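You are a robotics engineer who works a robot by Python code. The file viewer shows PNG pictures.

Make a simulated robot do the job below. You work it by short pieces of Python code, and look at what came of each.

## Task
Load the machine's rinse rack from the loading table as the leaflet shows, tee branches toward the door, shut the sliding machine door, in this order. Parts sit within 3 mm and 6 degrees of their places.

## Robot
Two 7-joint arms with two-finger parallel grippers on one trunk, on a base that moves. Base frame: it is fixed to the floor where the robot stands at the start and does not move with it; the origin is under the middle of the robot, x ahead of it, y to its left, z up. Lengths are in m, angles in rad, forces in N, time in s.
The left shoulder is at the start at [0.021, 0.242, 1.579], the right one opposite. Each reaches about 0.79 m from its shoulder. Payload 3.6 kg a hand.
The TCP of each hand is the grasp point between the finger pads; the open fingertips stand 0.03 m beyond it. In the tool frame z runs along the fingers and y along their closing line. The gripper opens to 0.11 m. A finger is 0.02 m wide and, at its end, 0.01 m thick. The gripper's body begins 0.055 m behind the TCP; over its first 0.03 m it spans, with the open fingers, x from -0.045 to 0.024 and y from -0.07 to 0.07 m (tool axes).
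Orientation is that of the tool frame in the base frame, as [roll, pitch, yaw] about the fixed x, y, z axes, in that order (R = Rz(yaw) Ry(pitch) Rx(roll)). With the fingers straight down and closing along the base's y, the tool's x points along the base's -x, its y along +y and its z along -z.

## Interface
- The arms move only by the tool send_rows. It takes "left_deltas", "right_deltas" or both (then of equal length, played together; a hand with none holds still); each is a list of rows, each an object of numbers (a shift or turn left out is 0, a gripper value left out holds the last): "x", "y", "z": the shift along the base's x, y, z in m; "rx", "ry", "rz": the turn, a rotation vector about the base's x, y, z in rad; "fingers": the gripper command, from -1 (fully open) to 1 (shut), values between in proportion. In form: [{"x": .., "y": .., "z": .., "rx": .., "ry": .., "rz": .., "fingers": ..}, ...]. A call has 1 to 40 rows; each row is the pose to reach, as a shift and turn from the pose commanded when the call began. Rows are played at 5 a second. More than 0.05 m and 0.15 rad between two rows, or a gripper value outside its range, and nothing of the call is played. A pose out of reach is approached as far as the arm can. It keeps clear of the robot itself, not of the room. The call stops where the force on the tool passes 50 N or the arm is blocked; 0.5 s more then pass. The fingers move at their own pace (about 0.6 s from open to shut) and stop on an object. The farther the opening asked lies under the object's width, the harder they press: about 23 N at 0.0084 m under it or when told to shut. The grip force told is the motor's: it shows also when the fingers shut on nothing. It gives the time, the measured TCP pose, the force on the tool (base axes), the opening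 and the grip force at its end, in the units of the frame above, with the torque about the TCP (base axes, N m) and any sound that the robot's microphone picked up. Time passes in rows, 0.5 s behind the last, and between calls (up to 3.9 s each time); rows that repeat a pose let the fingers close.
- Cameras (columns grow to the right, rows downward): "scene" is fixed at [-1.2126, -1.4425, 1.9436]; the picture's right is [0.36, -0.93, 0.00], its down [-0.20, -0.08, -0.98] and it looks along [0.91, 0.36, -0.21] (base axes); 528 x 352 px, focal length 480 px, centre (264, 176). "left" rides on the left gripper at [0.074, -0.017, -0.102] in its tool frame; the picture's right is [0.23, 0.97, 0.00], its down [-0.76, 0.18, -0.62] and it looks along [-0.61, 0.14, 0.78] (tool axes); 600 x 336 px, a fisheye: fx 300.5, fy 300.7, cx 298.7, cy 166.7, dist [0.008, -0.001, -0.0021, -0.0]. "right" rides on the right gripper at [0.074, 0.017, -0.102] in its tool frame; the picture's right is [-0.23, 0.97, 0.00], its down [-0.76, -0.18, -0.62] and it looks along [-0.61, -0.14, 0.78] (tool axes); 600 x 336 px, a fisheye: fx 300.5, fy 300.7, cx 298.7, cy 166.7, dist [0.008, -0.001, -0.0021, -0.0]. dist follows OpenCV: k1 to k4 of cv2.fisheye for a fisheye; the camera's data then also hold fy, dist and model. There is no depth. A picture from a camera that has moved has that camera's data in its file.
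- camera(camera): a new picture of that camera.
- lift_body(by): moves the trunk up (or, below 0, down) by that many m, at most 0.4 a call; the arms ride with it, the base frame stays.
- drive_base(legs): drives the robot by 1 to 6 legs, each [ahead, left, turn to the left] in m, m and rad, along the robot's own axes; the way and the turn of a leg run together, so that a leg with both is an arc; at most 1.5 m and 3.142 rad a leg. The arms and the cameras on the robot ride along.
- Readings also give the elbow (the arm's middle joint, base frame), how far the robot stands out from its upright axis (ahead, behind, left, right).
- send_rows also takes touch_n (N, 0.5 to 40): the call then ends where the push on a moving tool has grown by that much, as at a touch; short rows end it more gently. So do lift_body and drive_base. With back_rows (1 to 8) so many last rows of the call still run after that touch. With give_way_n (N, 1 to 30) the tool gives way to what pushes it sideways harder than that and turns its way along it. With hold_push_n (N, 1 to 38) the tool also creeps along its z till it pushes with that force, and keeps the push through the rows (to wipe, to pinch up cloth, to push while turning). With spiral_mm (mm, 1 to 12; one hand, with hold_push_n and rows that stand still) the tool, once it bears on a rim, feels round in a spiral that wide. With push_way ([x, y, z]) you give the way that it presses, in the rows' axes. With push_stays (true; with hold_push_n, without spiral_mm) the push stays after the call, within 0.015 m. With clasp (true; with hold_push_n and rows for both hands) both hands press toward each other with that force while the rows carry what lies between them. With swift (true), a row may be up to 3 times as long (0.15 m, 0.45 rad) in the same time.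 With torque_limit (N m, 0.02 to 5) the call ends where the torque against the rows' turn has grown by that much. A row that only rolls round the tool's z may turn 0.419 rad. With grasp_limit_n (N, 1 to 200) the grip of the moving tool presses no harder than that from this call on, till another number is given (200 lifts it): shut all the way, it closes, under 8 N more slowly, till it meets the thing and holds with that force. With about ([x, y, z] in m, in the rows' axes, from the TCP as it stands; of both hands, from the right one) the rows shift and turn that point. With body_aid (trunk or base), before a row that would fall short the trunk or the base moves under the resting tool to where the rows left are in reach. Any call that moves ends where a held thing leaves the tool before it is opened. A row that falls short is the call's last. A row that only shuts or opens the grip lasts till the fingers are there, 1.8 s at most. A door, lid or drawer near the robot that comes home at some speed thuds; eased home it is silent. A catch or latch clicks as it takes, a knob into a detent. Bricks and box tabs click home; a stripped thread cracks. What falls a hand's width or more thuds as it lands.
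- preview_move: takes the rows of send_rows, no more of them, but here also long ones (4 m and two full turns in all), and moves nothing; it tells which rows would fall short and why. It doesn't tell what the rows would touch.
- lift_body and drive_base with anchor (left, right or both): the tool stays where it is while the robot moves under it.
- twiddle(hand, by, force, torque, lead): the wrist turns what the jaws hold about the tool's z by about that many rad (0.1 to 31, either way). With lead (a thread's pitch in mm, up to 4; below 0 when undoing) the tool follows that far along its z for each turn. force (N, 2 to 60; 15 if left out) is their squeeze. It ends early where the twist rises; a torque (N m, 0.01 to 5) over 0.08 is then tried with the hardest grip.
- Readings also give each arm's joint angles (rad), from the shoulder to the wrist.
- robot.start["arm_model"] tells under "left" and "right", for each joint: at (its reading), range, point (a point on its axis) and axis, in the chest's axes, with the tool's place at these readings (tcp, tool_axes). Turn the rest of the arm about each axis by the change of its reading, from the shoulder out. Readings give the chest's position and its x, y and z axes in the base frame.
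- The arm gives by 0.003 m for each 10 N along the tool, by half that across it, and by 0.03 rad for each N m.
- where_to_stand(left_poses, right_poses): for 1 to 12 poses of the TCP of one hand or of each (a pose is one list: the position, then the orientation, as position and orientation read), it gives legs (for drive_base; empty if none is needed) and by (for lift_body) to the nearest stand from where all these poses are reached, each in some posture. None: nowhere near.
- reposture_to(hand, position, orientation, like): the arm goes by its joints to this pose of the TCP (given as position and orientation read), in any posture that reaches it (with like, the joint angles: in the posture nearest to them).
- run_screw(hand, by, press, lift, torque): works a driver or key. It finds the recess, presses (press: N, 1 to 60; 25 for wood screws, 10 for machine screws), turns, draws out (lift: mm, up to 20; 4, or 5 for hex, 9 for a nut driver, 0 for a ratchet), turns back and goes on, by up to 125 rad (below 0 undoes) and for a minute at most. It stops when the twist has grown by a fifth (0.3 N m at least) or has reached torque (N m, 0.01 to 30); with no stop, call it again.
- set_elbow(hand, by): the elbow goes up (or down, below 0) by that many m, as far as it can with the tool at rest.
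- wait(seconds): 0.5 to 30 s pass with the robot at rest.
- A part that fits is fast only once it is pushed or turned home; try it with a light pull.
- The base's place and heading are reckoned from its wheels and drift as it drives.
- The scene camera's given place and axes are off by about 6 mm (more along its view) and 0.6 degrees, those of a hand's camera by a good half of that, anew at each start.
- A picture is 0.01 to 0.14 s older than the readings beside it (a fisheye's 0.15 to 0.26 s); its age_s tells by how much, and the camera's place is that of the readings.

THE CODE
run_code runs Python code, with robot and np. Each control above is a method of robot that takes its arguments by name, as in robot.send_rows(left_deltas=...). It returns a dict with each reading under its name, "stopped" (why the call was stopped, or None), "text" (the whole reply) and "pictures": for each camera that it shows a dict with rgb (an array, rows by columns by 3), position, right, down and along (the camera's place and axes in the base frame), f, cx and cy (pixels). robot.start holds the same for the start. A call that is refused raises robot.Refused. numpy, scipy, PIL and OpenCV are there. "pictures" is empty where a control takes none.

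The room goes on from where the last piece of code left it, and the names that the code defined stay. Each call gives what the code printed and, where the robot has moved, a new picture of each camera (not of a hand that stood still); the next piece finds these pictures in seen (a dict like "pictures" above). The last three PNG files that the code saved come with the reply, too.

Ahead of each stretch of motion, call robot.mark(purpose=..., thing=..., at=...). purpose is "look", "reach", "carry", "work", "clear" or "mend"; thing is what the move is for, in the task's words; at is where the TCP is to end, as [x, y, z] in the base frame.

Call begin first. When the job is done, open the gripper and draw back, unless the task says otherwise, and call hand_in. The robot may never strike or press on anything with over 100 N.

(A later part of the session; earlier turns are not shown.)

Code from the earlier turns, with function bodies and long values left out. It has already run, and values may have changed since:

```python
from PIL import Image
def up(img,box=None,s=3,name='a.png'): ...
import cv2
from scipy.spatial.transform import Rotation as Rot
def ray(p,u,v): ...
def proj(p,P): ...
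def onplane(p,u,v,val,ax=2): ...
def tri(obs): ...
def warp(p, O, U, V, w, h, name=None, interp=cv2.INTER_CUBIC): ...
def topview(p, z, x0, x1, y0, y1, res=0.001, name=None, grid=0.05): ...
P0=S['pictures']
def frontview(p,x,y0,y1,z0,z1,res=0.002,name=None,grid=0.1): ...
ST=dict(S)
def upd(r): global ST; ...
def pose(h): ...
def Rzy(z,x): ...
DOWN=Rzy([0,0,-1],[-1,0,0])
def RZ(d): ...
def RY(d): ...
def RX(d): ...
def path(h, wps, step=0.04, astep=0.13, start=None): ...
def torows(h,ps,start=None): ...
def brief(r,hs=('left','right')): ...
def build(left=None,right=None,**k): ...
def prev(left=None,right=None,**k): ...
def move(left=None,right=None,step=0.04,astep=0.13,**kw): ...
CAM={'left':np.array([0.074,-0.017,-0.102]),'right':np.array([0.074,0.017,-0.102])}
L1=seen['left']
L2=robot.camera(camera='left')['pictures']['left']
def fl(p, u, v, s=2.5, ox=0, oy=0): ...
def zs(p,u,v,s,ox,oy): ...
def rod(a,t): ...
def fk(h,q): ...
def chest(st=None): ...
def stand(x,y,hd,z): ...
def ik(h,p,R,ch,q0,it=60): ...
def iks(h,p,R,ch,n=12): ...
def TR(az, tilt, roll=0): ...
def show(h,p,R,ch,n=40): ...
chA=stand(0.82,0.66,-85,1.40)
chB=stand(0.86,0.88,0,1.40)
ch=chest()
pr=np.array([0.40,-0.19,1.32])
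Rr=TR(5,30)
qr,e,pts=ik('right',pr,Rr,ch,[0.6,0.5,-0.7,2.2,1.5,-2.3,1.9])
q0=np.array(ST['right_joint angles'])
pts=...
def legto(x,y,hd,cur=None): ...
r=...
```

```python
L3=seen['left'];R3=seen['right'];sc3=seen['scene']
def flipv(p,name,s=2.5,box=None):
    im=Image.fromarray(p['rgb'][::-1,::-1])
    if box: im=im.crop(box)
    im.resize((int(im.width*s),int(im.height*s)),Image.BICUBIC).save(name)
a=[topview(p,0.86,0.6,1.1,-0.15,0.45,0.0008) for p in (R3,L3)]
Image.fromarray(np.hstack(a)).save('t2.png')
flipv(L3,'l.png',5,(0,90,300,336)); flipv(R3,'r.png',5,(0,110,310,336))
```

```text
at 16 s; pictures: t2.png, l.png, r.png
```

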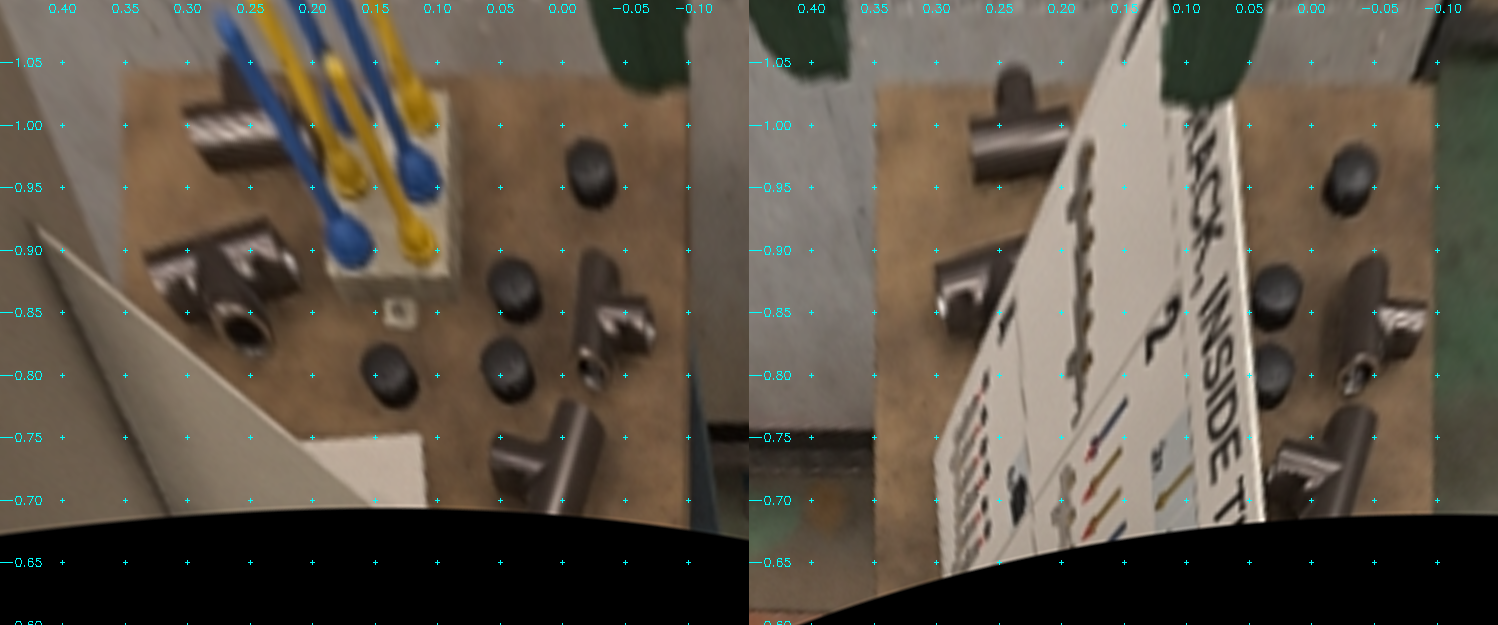

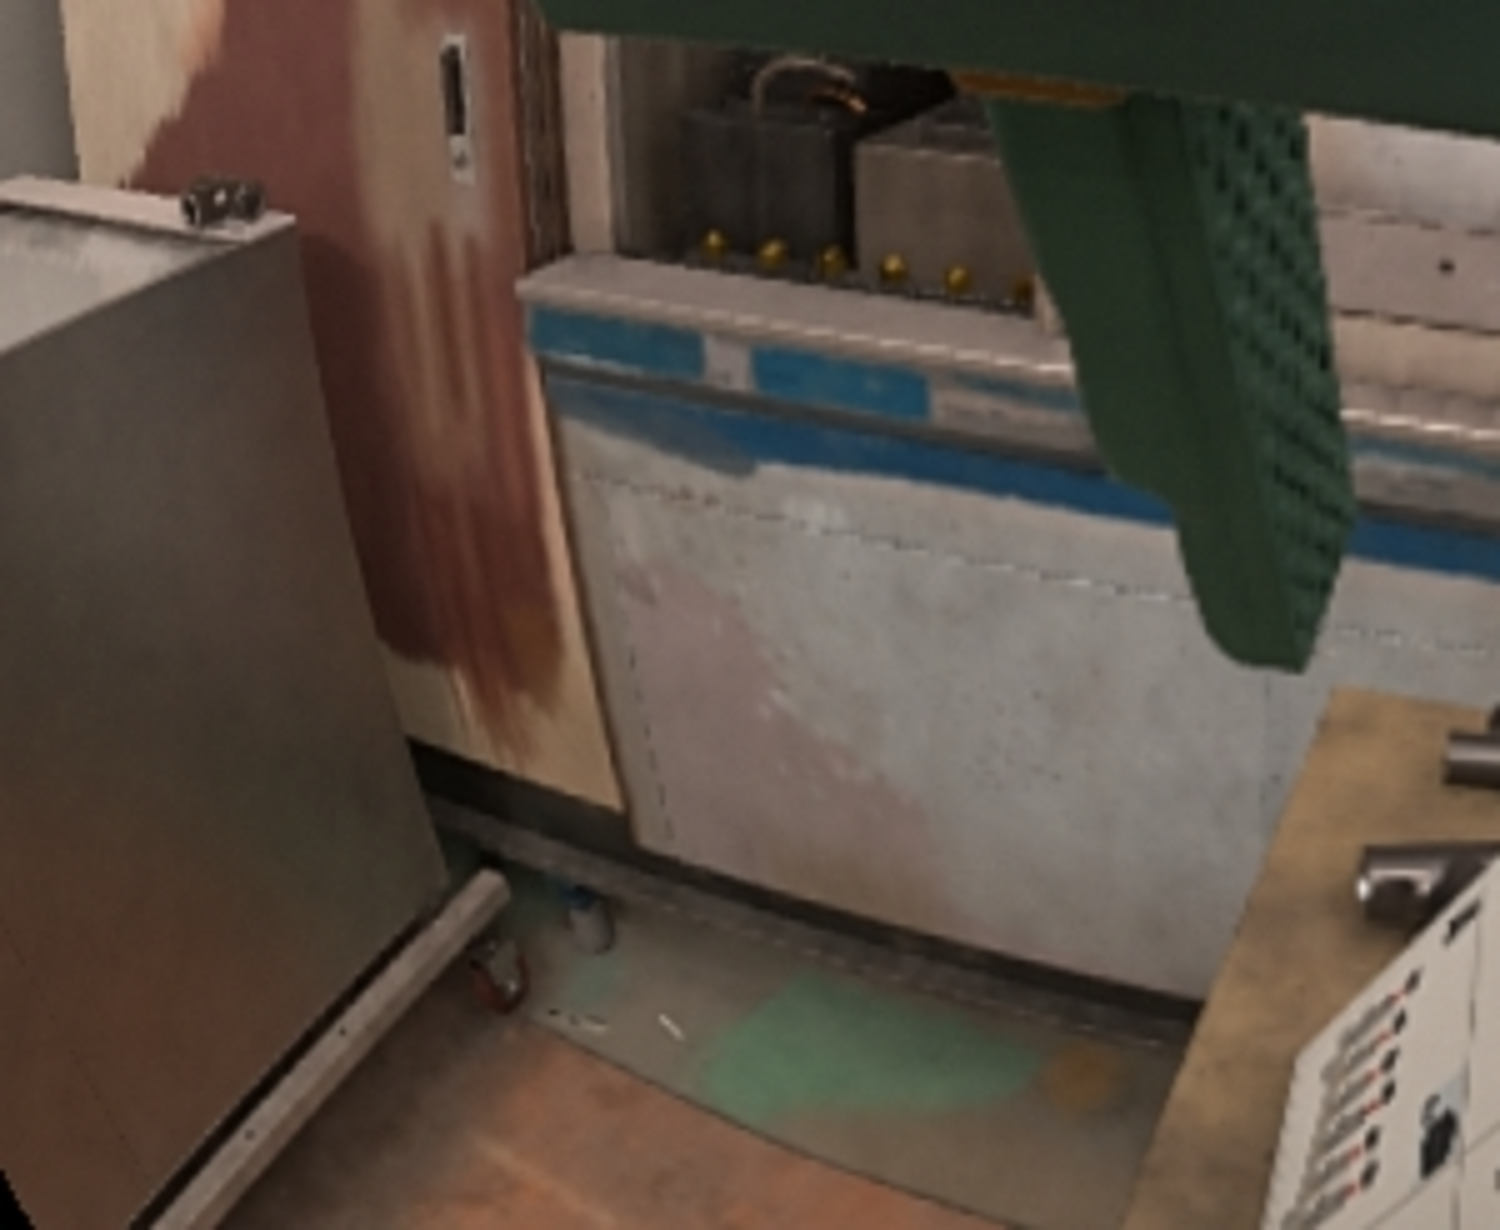

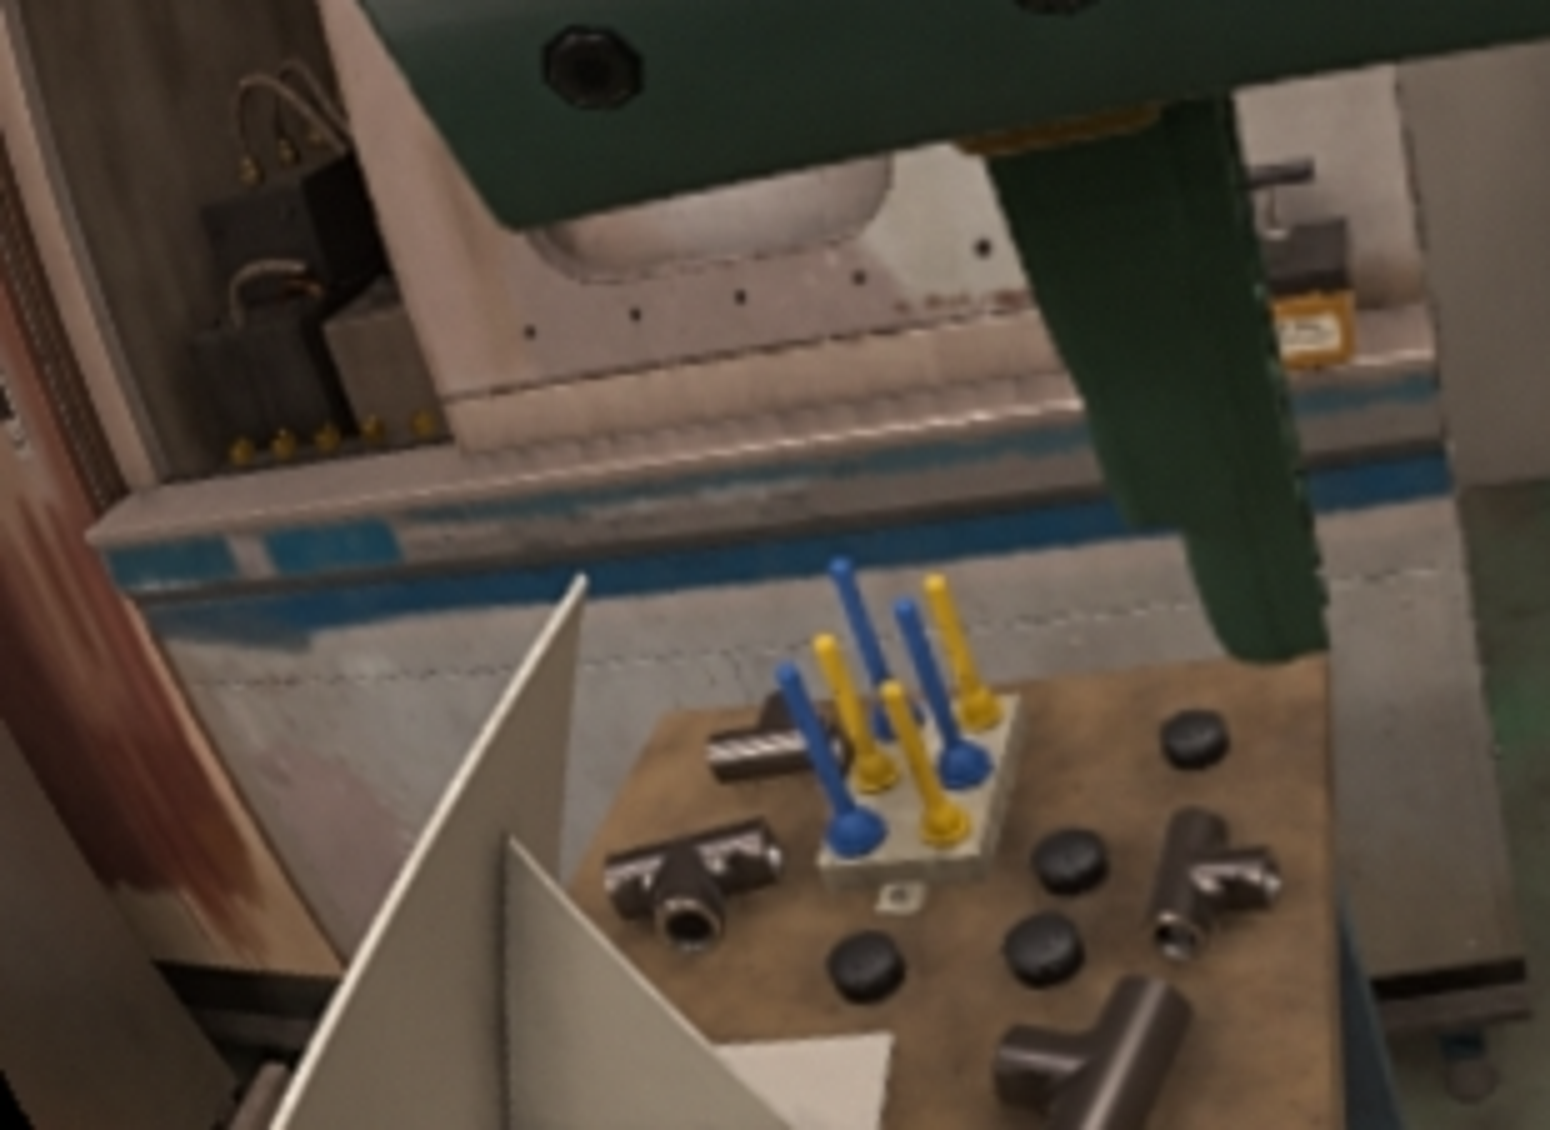

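```python
l3=lambda u,v: fl(L3,u,v,5,0,90); r3=lambda u,v: fl(R3,u,v,5,0,110); l1=lambda u,v: fl(L1,u,v); l2=lambda u,v: fl(L2,u,v,5,0,90)
F={'ledge L':[l1(388,531),l3(519,288),r3(88,535)],
'S1':[l1(497,535),l3(715,245),r3(241,451)],'S2':[l1(531,541),l3(773,253),r3(283,445)],'S3':[l1(565,551),l3(833,261),r3(327,439)],'S4':[l1(601,561),l3(895,269),r3(373,431)],'S5':[l1(637,570),l3(958,278),r3(424,423)],
'door bolt':[l1(780,555),l3(1446,266),r3(530,331)],'door bolt4':[l1(1003,600),r3(860,277)],'door BL':[l1(693,597),l3(1040,332),r3(463,450)],
'jamb':[l3(612,256),r3(160,484)],'box':[l1(584,489),l3(857,146),r3(322,323)],'cart':[l1(266,467),l3(296,216)],'leaf':[r3(583,573),l1(1258,740)],
'b1':[l1(1115,762),l2(392,385),r3(839,560)],'y2':[l1(1122,805),l2(477,442),r3(824,636)],'b3':[l1(1139,818),l2(553,427),r3(786,664)],'y4':[l1(1159,783),l2(480,368),r3(934,577)],'b5':[l1(1181,794),l2(550,352),r3(903,598)],'y6':[l2(641,406),r3(891,683)],
'holder c':[l2(622,712),r3(822,860)],'tabFL':[l2(92,868),l3(1335,688),r3(665,712)]}
for k,v in F.items(): print(k,*tri(v))
```

```text
ledge L [1.3    1.1899 0.9226] [array([0.1, 0.2]), array([-0.5,  1.6]), array([-0.2, -1.7])]
S1 [1.4692 1.0764 0.9212] [array([0. , 1.2]), array([-0.4,  0.6]), array([-0.3, -1.6])]
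S2 [1.4644 1.0031 0.925 ] [array([0.1, 0.1]), array([-0.4,  1. ]), array([-0.1, -1.1])]
S3 [1.4636 0.9346 0.9247] [array([0.1, 0.2]), array([-0.3,  0.9]), array([-0.1, -1. ])]
S4 [1.462  0.8657 0.9256] [array([0.1, 0.3]), array([-0.3,  0.8]), array([-0.1, -1. ])]
S5 [1.4731 0.8046 0.9218] [array([0.3, 0.1]), array([-0.5,  0.9]), array([-0. , -0.9])]
door bolt [1.1383 0.4162 1.0946] [array([-38. ,  -4.6]), array([31.2,  3.9]), array([ 1.6, -3. ])]
door bolt4 [1.3538 0.2401 1.0328] [array([0. , 0.2]), array([-0. , -0.2])]
door BL [1.3449 0.6667 0.9392] [array([ 0.3, -1.2]), array([-0.6,  2.2]), array([ 0.1, -1.1])]
jamb [1.4029 1.1568 0.9255] [array([-0.3,  1.6]), array([-0.2, -1.5])]
box [1.5361 0.9479 1.021 ] [array([-0., -0.]), array([-0.2,  1.6]), array([-0.2, -1.5])]
cart [1.2049 1.4048 0.9906] [array([ 0., -0.]), array([-0.1, -0. ])]
leaf [0.7467 0.1528 1.1251] [array([-0.2, -0.8]), array([-0.1,  1.1])]
b1 [0.9758 0.1526 0.9921] [array([-0.2, -0.6]), array([1.2, 1.6]), array([-0. , -1.1])]
y2 [0.9253 0.1521 0.9753] [array([ 0.2, -0.5]), array([1. , 1.8]), array([-0.1, -1.2])]
b3 [0.8758 0.1531 0.9917] [array([-0.2, -0.5]), array([1.3, 1.6]), array([-0. , -1.3])]
y4 [0.9756 0.1006 0.9754] [array([-0.4, -1. ]), array([1.3, 1.4]), array([ 0.1, -0.8])]
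b5 [0.9251 0.1004 0.9924] [array([ 0. , -0.7]), array([1.2, 2. ]), array([-0.1, -1.4])]
y6 [0.8747 0.1002 0.9746] [array([0.9, 1.4]), array([-0.1, -1.4])]
holder c [0.8572 0.172  0.8752] [array([1.9, 2.4]), array([-0.1, -2.3])]
tabFL [1.0404 0.3507 0.8556] [array([0.5, 1.2]), array([0.2, 1. ]), array([-0.3, -1.7])]
at 16 s; pictures: none, as the robot has not moved
```

```python
robot.mark(purpose='reach',thing='blue lances',at=[0.975,0.152,0.95])
r=upd(robot.set_elbow(hand='left',by=-0.075)); brief(r,['left']); print(r['stands out'])
w=[(-0.06,0.42,-25),(0.25,0.76,-65),(0.80,0.64,-88)]
cur=ST['robot x, y, heading'];legs=[]
for x,y,hd in w:
    legs.append(legto(x,y,hd,cur))
    # check the distance to the table's corner along the leg
    v=legs[-1];ds=[]
    for t in np.linspace(0,1,11):
        th=v[2]*t+1e-9;Vm=np.array([[np.sin(th),-(1-np.cos(th))],[1-np.cos(th),np.sin(th)]])/th
        q=np.array(cur[:2])+rod(np.array([0,0,1.]),cur[2])[:2,:2]@Vm@(np.array(v[:2])*t)
        ds.append(np.linalg.norm(q-np.clip(q,[0.27,-0.1],[1.04,0.35])))
    print(np.round(v,3),np.round(ds,2)); cur=(x,y,np.radians(hd))
if r['stands out'][2]<0.47:
    r=upd(robot.drive_base(legs=legs)); brief(r); print(r['stands out'])
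```

```text
t 16.7 stopped: None base [-0.0003, 0.0005, 0.005] chest [-0.0029, -0.0152, 1.5794]
  left [0.4017, 0.2217, 1.3168] [-3.141, 0.521, 3.055] F [-0.3, 0.6, -0.2] M [-0.03, 0.01, -0.02] open 0.0384 0.1 q [0.244, 0.501, -0.293, 2.267, 1.229, -2.236, 1.285] elb [0.1139, 0.3839, 1.3149]
[0.427, 0.271, 0.441, 0.494]
[-0.149  0.4   -0.441] [0.27 0.28 0.3  0.31 0.32 0.32 0.33 0.33 0.33 0.33 0.34]
[-0.022  0.469 -0.698] [0.34 0.33 0.33 0.33 0.33 0.34 0.35 0.36 0.37 0.39 0.41]
[ 0.247  0.51  -0.401] [0.41 0.41 0.4  0.4  0.39 0.38 0.36 0.35 0.33 0.31 0.29]
t 27.2 stopped: None base [0.8026, 0.6348, -1.529] chest [0.8, 0.6339, 1.5814]
  left [1.0407, 0.2393, 1.3165] [-3.138, 0.521, 1.525] F [-0.1, 0.1, 0.0] M [0.0, -0.02, 0.02] open 0.0384 0.1 q [0.26, 0.478, -0.328, 2.274, 1.222, -2.276, 1.326] elb [1.1797, 0.5301, 1.3137]
  right [0.6272, 0.2256, 1.3223] [3.141, 0.52, 1.696] F [0.4, -0.2, 0.3] M [-0.02, -0.02, 0.04] open 0.039 0.0 q [0.494, 0.649, -0.682, 2.276, 1.267, -2.173, 1.604] elb [0.3897, 0.4562, 1.36]
[0.429, 0.323, 0.447, 0.492]
at 27 s; pictures: scene, right, left
```

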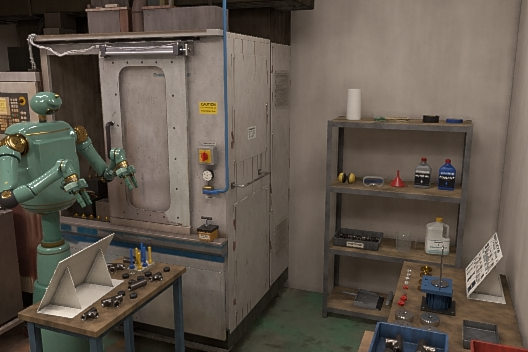

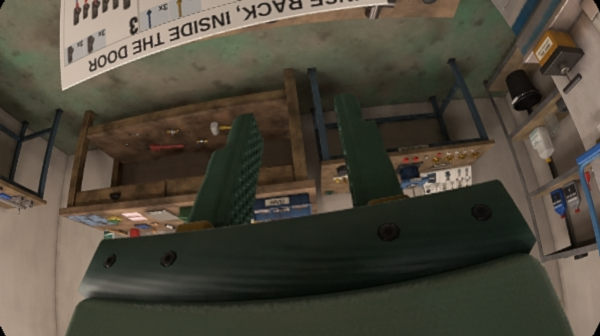

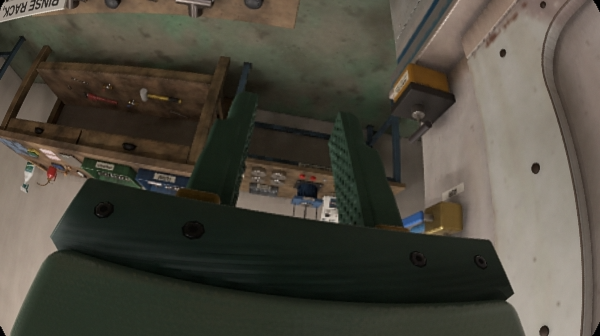

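```python
robot.mark(purpose='reach',thing='blue lances',at=[0.975,0.152,0.95])
move(left=[([1.005,0.255,1.29],TR(-100,25))],right=[([0.80,0.255,1.29],TR(-60,25))])
r=upd(robot.lift_body(by=-0.21)); brief(r); print(r['stands out'])
```

```text
t 29.6 stopped: None base [0.8026, 0.6348, -1.529] chest [0.8005, 0.6337, 1.5814]
  left [1.0006, 0.2562, 1.2936] [3.135, 0.439, 1.392] F [0.7, 1.1, 0.2] M [0.03, 0.0, 0.01] open 0.0384 0.1 q [0.264, 0.442, -0.436, 2.255, 1.255, -2.314, 1.311] elb [1.1667, 0.5265, 1.3115]
  right [0.8013, 0.2554, 1.2875] [-3.142, 0.438, 2.096] F [-0.7, 0.1, 0.2] M [-0.01, 0.05, -0.01] open 0.039 0.0 q [0.614, 0.257, -0.995, 2.04, 1.196, -2.175, 1.445] elb [0.5095, 0.4115, 1.3332]
  | left joints allow a turn about the tool's z of: [4.538, -1.745]
  | right joints allow a turn about the tool's z of: [1.745, -4.712]
t 32.7 stopped: None base [0.8026, 0.6348, -1.529] chest [0.8006, 0.6214, 1.3716]
  left [1.0023, 0.2555, 1.0822] [-3.141, 0.433, 1.394] F [0.2, 1.1, 0.5] M [-0.01, -0.04, 0.02] open 0.0384 0.1 q [0.51, 0.744, -0.764, 2.292, 1.29, -2.039, 1.491] elb [1.2431, 0.4889, 1.1666]
  right [0.7979, 0.2558, 1.0802] [-3.142, 0.44, 2.096] F [-0.2, 0.2, -0.6] M [-0.02, -0.01, -0.01] open 0.039 0.0 q [0.714, 0.314, -1.084, 2.087, 1.236, -2.145, 1.532] elb [0.498, 0.3895, 1.1392]
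[0.412, 0.323, 0.514, 0.381]
at 33 s; pictures: scene, right, left
```

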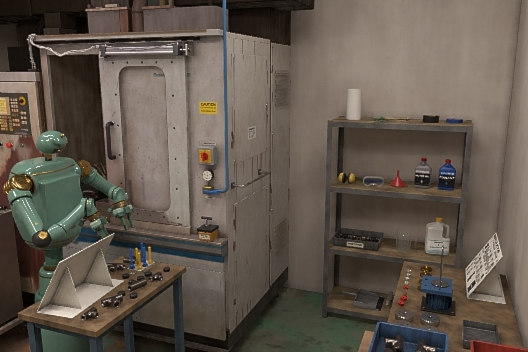

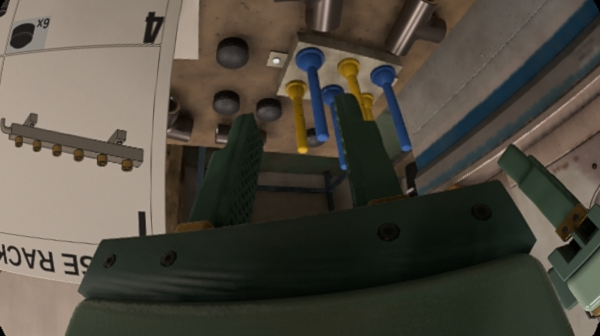

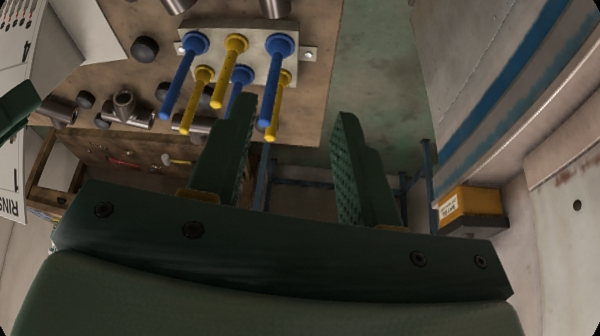

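```python
def cam(h):
    r=upd(robot.camera(camera=h)); p=r['pictures'][h]
    if h!='scene':
        p['tcp']=pose(h); p['hand']=h
    return p
L4=cam('left');R4=cam('right')
for p in (L4,R4):
    P,R=p['tcp']; print(P,R.inv().apply(p['position']-P),R.inv().apply([p['right'],p['down'],p['along']]))
def zoom(p,box,s=6,name='a.png',marks=None,grid=10,ret=False):
    x0,y0,x1,y1=box
    im=np.array(Image.fromarray(p['rgb']).crop(box).resize(((x1-x0)*s,(y1-y0)*s),Image.BICUBIC))
    T=lambda u,v:(int(round((u-x0+.5)*s-.5)),int(round((v-y0+.5)*s-.5)))
    if grid:
        for u in range((x0//grid+1)*grid,x1,grid):
            cv2.line(im,T(u,y0),(T(u,y0)[0],8),(0,255,255),1); 
            if u%(2*grid)==0: cv2.putText(im,str(u),(T(u,0)[0]-12,20),0,0.4,(0,255,255),1)
        for v in range((y0//grid+1)*grid,y1,grid):
            cv2.line(im,(0,T(0,v)[1]),(8,T(0,v)[1]),(0,255,255),1)
            if v%(2*grid)==0: cv2.putText(im,str(v),(10,T(0,v)[1]+4),0,0.4,(0,255,255),1)
    for m in marks or []:
        uv=np.atleast_2d(proj(p,m))
        if len(uv)==1: cv2.drawMarker(im,T(*uv[0]),(255,0,0),cv2.MARKER_CROSS,9,1)
        else: cv2.polylines(im,[np.array([T(*q) for q in uv])],False,(255,0,0),1,cv2.LINE_AA)
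    if ret: return im
    Image.fromarray(im).save(name)
zoom(L4,(140,0,340,160),6,'l.png'); zoom(R4,(250,20,440,180),6,'r.png')
```

```text
[1.0023 0.2555 1.0822] [ 0.0743 -0.0182 -0.1009] [[ 0.2296  0.9734 -0.0015]
 [-0.7609  0.1786 -0.6238]
 [-0.607   0.1442  0.7815]]
[0.7979 0.2558 1.0802] [ 0.0759  0.0165 -0.1006] [[-0.2284  0.9735  0.0003]
 [-0.7623 -0.1787 -0.6221]
 [-0.6056 -0.1423  0.783 ]]
at 33 s; pictures: l.png, r.png
```

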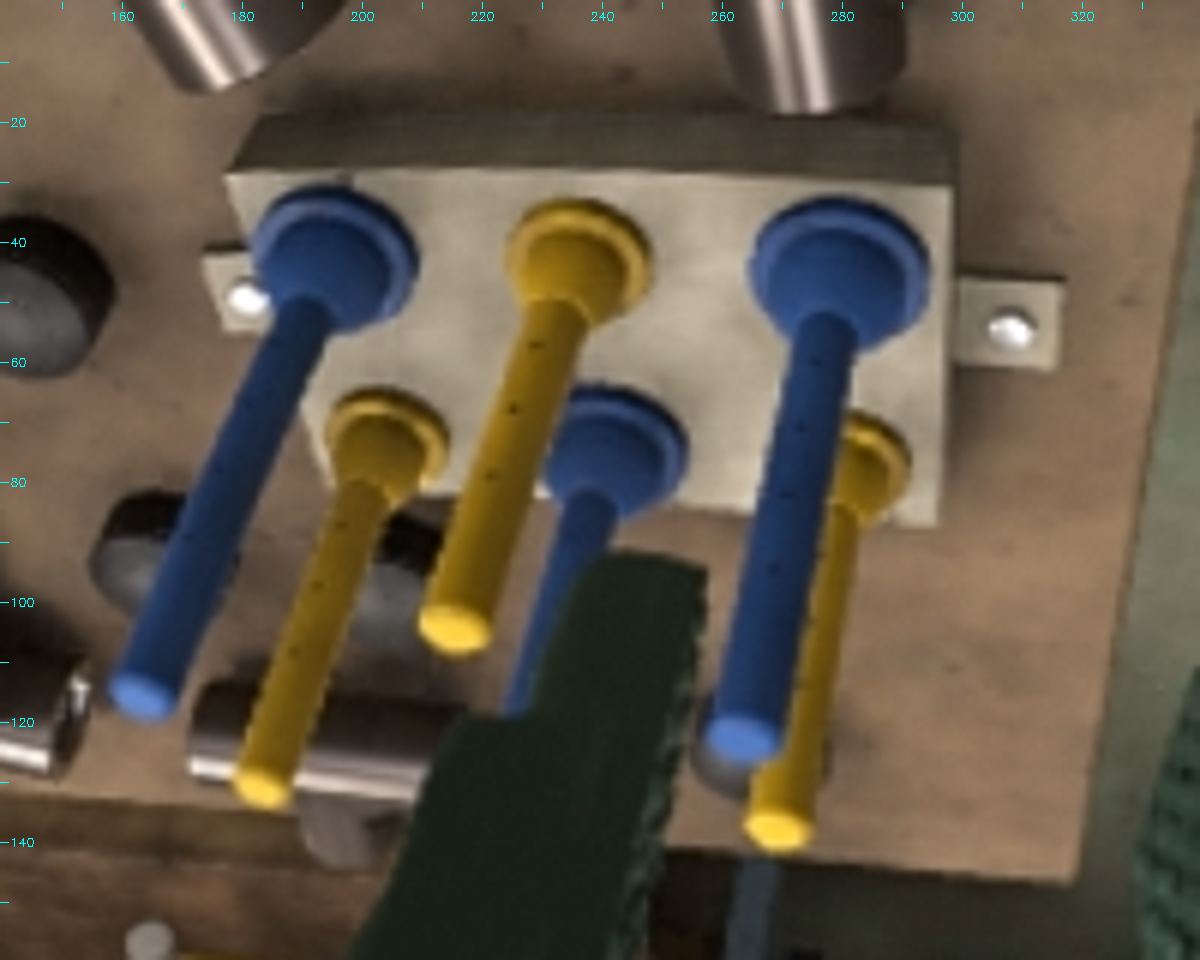

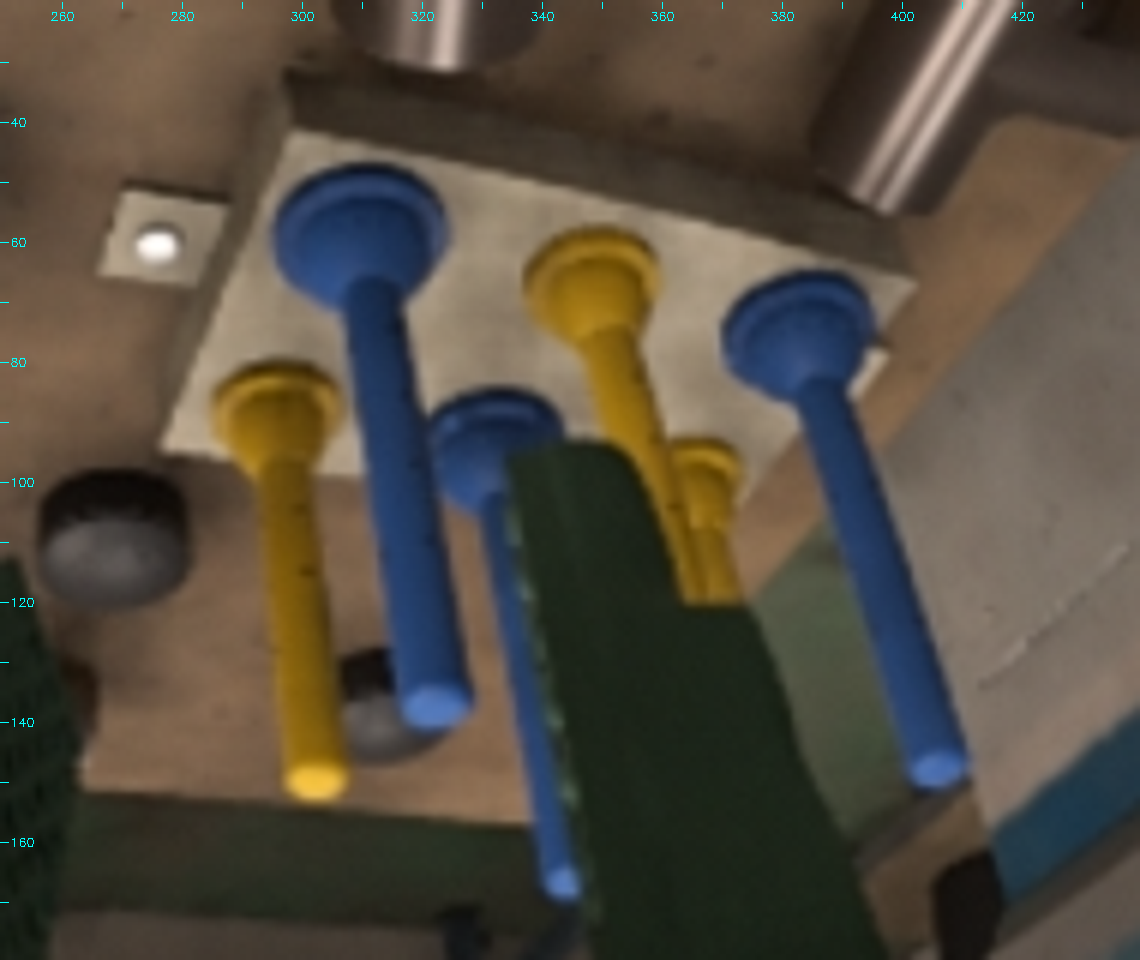

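```python
def nomaxes(h):
    s=1 if h=='left' else -1
    A=np.array([[s*0.2275,0.9738,0],[-0.7615,s*0.1778,-0.6233],[-0.607,s*0.1418,0.782]])
    u,_,vt=np.linalg.svd(A); return u@vt
MOUNT={h:np.zeros(6) for h in ('left','right')}
def fix(p,m=None,dp=None):
    h=p['hand']; P,R=p['tcp']; m=MOUNT[h] if m is None else m
    if dp is not None: P=P+dp[:3]; R=Rot.from_rotvec(dp[3:])*R
    q=dict(p); q['position']=P+R.apply(CAM[h]+m[:3])
    A=(R*Rot.from_rotvec(m[3:])).apply(nomaxes(h)); q['right'],q['down'],q['along']=A
    return q
zl=lambda u,v: zs(L4,u,v,6,140,0); zr=lambda u,v: zs(R4,u,v,6,250,20)
F4={'b1':[zl(743,739),zr(938,768)],'b3':[zl(143,697),zr(436,707)],'y6':[zl(264,789),zr(316,781)],'c1':[zl(953,186),zr(917,285)],'c2':[zl(226,174),zr(291,131)],'c1b':[zl(263,114),zr(287,68)]}
for k,v in F4.items(): print(k,*tri(v))
print(onplane(*zl(455,629),0.975),onplane(*zl(779,829),0.975),onplane(*zr(562,883),0.992))
def toolcam(h,m=None):
    return fix({'hand':h,'tcp':(np.zeros(3),Rot.identity()),**{k:L4[k] for k in ('f','fy','cx','cy','dist','model')}},m)
def fingermarks(w):
    M=[]
    for s in (1,-1):
        M.append(np.array([[0.01,s*w/2,-0.02],[0.01,s*w/2,0.0],[0.01,s*w/2,0.03],[-0.01,s*w/2,0.03],[-0.01,s*w/2,0],[-0.01,s*w/2,-0.02]]))
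        M.append(np.array([[0.01,s*w/2,0.03],[0.01,s*(w/2+0.01),0.03],[0.01,s*(w/2+0.01),0.01]]))
    return M
ims=[]
for h,p,w in (('left',L4,0.0384),('left',P0['left'],0.1099),('right',R4,0.039),('right',P0['right'],0.1099)):
    q=toolcam(h);q['rgb']=(255*(p['rgb']/255.)**0.6).astype(np.uint8)
    ims.append(zoom(q,(130,70,480,200),4,marks=fingermarks(w),ret=True))
Image.fromarray(np.vstack(ims[:2])).save('l.png');Image.fromarray(np.vstack(ims[2:])).save('r.png')
```

```text
b1 [0.9649 0.146  0.9904] [array([-0.1,  1. ]), array([ 0.1, -0.8])]
b3 [0.8653 0.1457 0.9898] [array([-0.1,  0.3]), array([ 0. , -0.3])]
y6 [0.8652 0.0924 0.9722] [array([-0.1,  0.2]), array([ 0. , -0.2])]
c1 [0.9851 0.1668 0.8808] [array([-0.2,  1.2]), array([ 0.2, -1. ])]
c2 [0.8459 0.1659 0.8795] [array([-0.1,  0.1]), array([ 0. , -0.1])]
c1b [0.8468 0.1666 0.8606] [array([-0.1,  0.1]), array([ 0. , -0.1])]
[0.9165 0.1492 0.975 ] [0.9658 0.0986 0.975 ] [0.9114 0.095  0.992 ]
at 33 s; pictures: l.png, r.png
```

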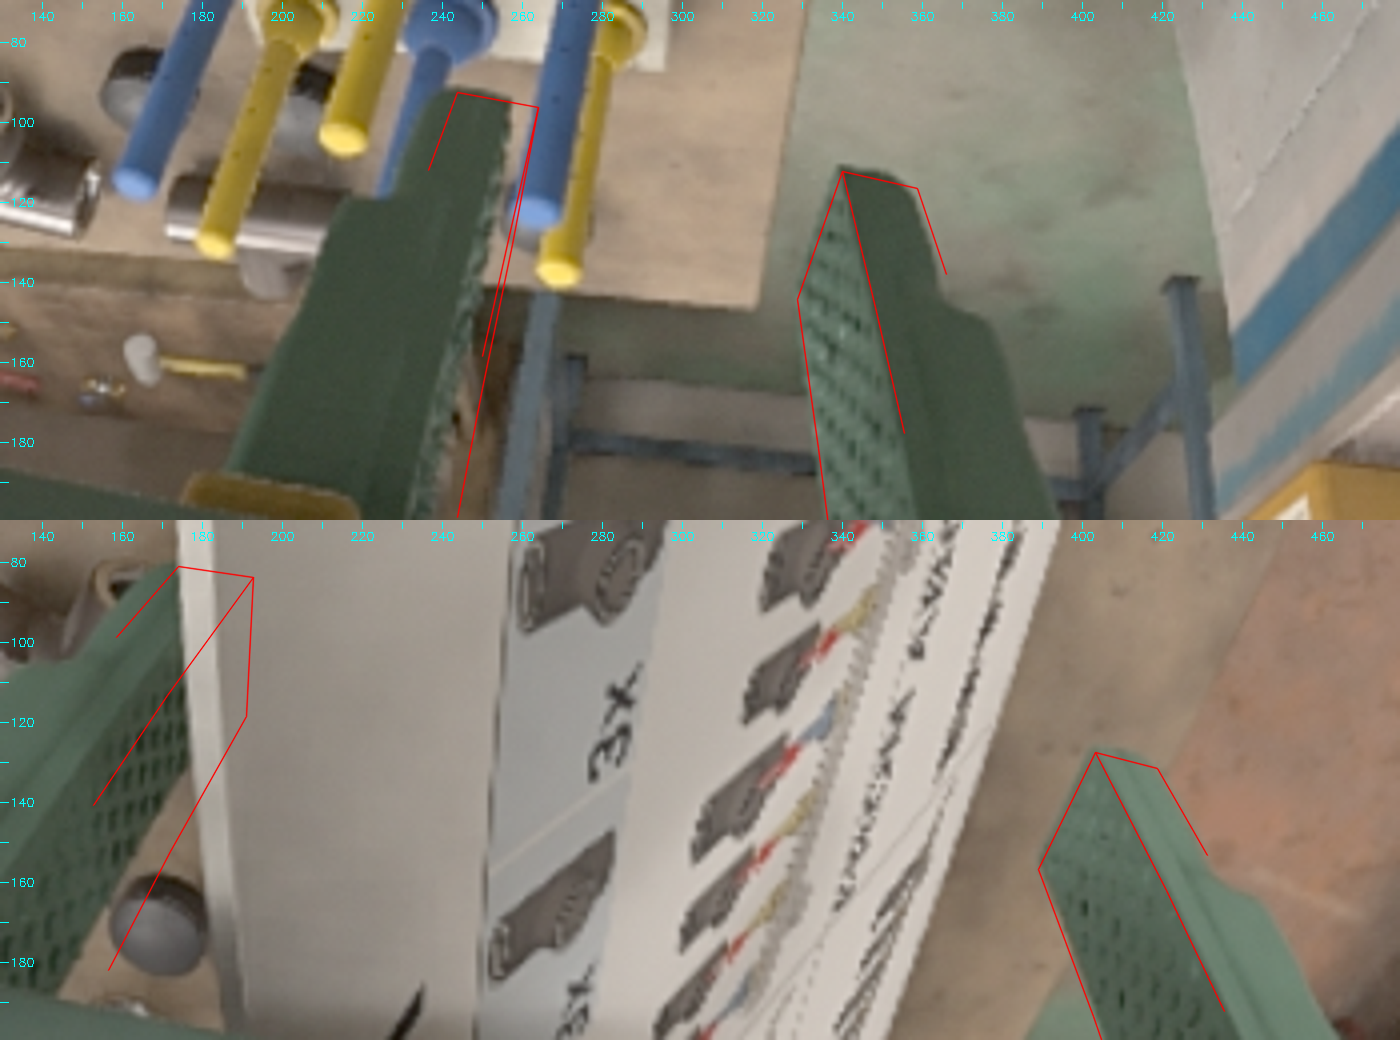

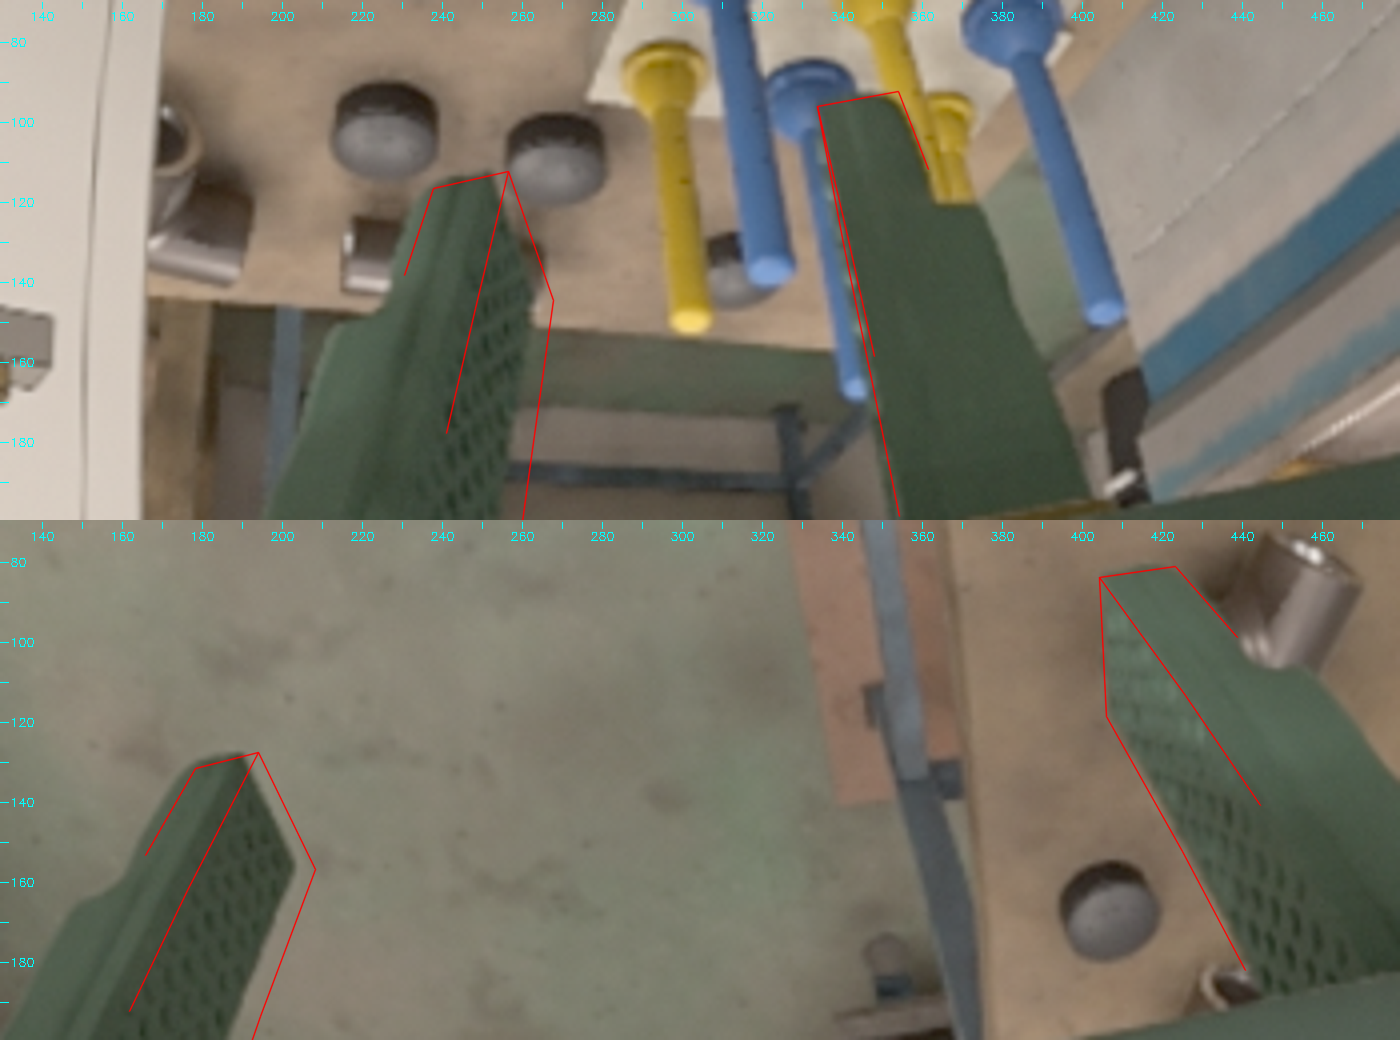

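```python
MOUNT['left'][1]=0.0015; MOUNT['right'][1]=0.0009
def opl(o,z): return onplane(fix(o[0]),o[1],o[2],z)
gL=opl(zl(743,739),0.990); gR=opl(zr(436,707),0.990); print(gL,gR,tri([(fix(o[0]),o[1],o[2]) for o in F4['b1']]),tri([(fix(o[0]),o[1],o[2]) for o in F4['b3']]))
g=np.r_[gL[:2],0.95]; R=TR(-100,25); z=R.apply([0,0,1])
robot.mark(purpose='reach',thing='blue lance',at=list(g))
move(left=[(g-0.085*z,R,0.5),(g-0.02*z,R,0.5,0.025),(g,R,0.5,0.011)])
L5=cam('left')
zoom(fix(L5),(200,0,400,230),4,'l.png',marks=[np.array([[*gL[:2],0.88],[*gL[:2],0.92],[*gL[:2],0.95],[*gL[:2],0.99]]),pose('left')[0]])
```

```text
[0.9667 0.1453 0.99  ] [0.8691 0.1416 0.99  ] (array([0.967 , 0.146 , 0.9923]), [array([-0.2,  1.6]), array([ 0.2, -1.4])]) (array([0.8674, 0.1455, 0.9915]), [array([-0.1,  1. ]), array([ 0.1, -1. ])])
t 34.8 stopped: None base [0.8026, 0.6348, -1.529] chest [0.7999, 0.6211, 1.371]
  left [0.965, 0.146, 0.9488] [3.139, 0.437, 1.395] F [0.1, 0.9, 0.3] M [0.01, 0.0, -0.01] open 0.0277 0.0 q [0.567, 0.436, -0.876, 1.581, 0.867, -1.494, 1.028] elb [1.1612, 0.4504, 1.1265]
  | left joints allow a turn about the tool's z of: [4.887, -2.443]
at 35 s; pictures: scene, left, l.png
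```

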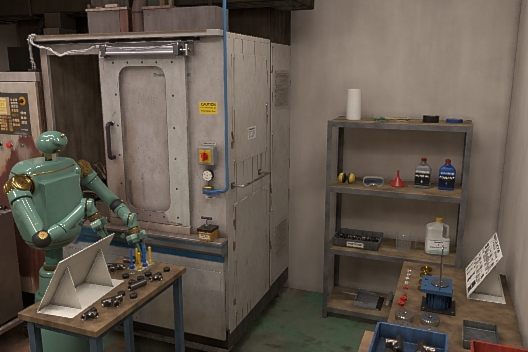

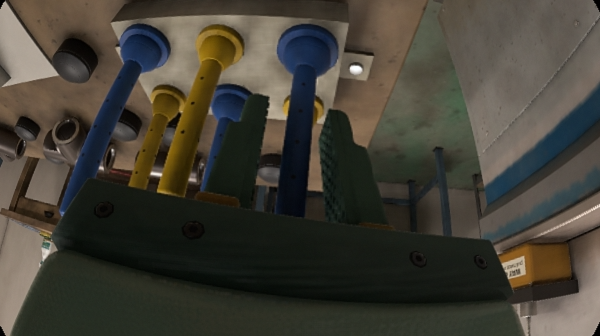

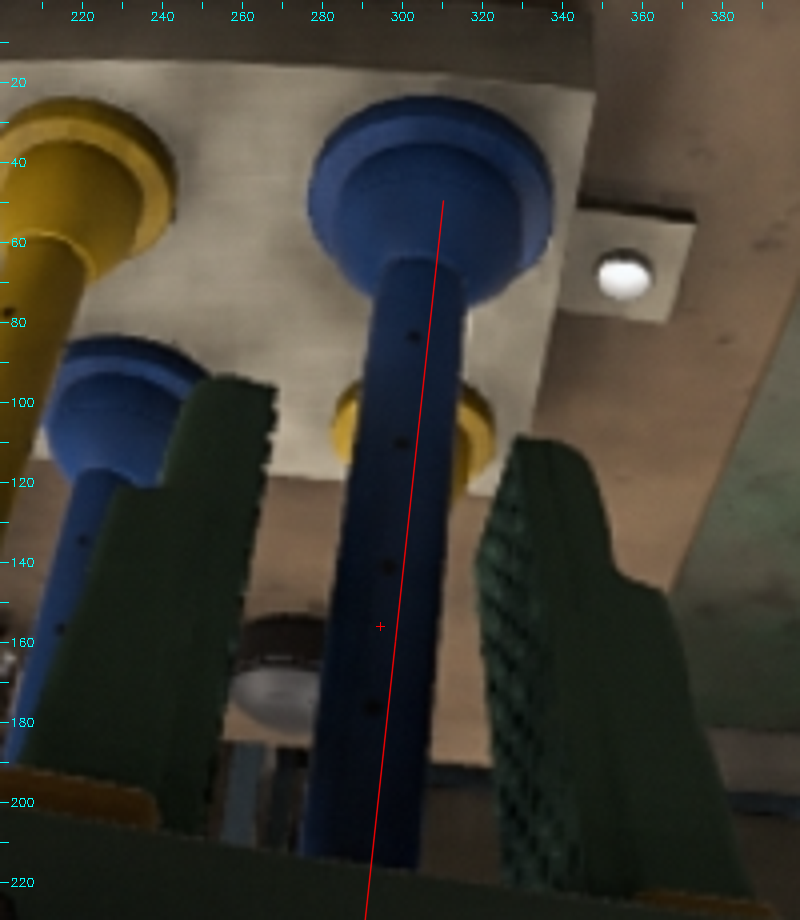

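```python
r=move(left=[(None,None,1.0)])
L6=cam('left')
p,R=pose('left')
if 0.005<ST['left_opening']<0.016:
    robot.mark(purpose='carry',thing='blue lance',at=[1.465,1.075,1.0])
    r=move(left=[(p+[0,0,0.03],R,None,0.012),(p+[0.0,0.01,0.07],R),([0.99,0.225,1.13],TR(-90,25))],touch_n=None) if False else move(left=[(p+[0,0,0.03],R,None,0.012),(p+[0.0,0.01,0.07],R),([0.99,0.225,1.13],TR(-90,25))])
    L7=cam('left'); R5=cam('right')
    a=[zoom(q,(230,0,380,220),4,ret=True) for q in (L6,L7)]
    Image.fromarray(np.hstack(a)).save('l.png')
    zoom(R5,(250,20,440,180),6,'r.png')
```

```text
t 35.3 stopped: None base [0.8026, 0.6348, -1.529] chest [0.8, 0.6212, 1.371]
  left [0.9652, 0.1459, 0.9484] [3.14, 0.437, 1.395] F [0.7, -0.1, 0.3] M [0.03, 0.02, -0.03] open 0.0112 22.5 q [0.567, 0.436, -0.876, 1.58, 0.867, -1.492, 1.026] elb [1.1611, 0.4497, 1.1248]
  | left joints allow a turn about the tool's z of: [4.887, -2.443]
t 37.7 stopped: None base [0.8026, 0.6348, -1.529] chest [0.8, 0.621, 1.3711]
  left [0.9923, 0.2247, 1.1316] [3.141, 0.442, 1.573] F [0.7, 1.0, -0.4] M [-0.03, 0.02, 0.0] open 0.0112 22.9 q [0.707, 0.632, -0.784, 2.236, 1.524, -2.356, 1.866] elb [1.2153, 0.4353, 1.1731]
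  | left joints allow a turn about the tool's z of: [4.887, -1.047]
at 38 s; pictures: scene, left, l.png, r.png
```

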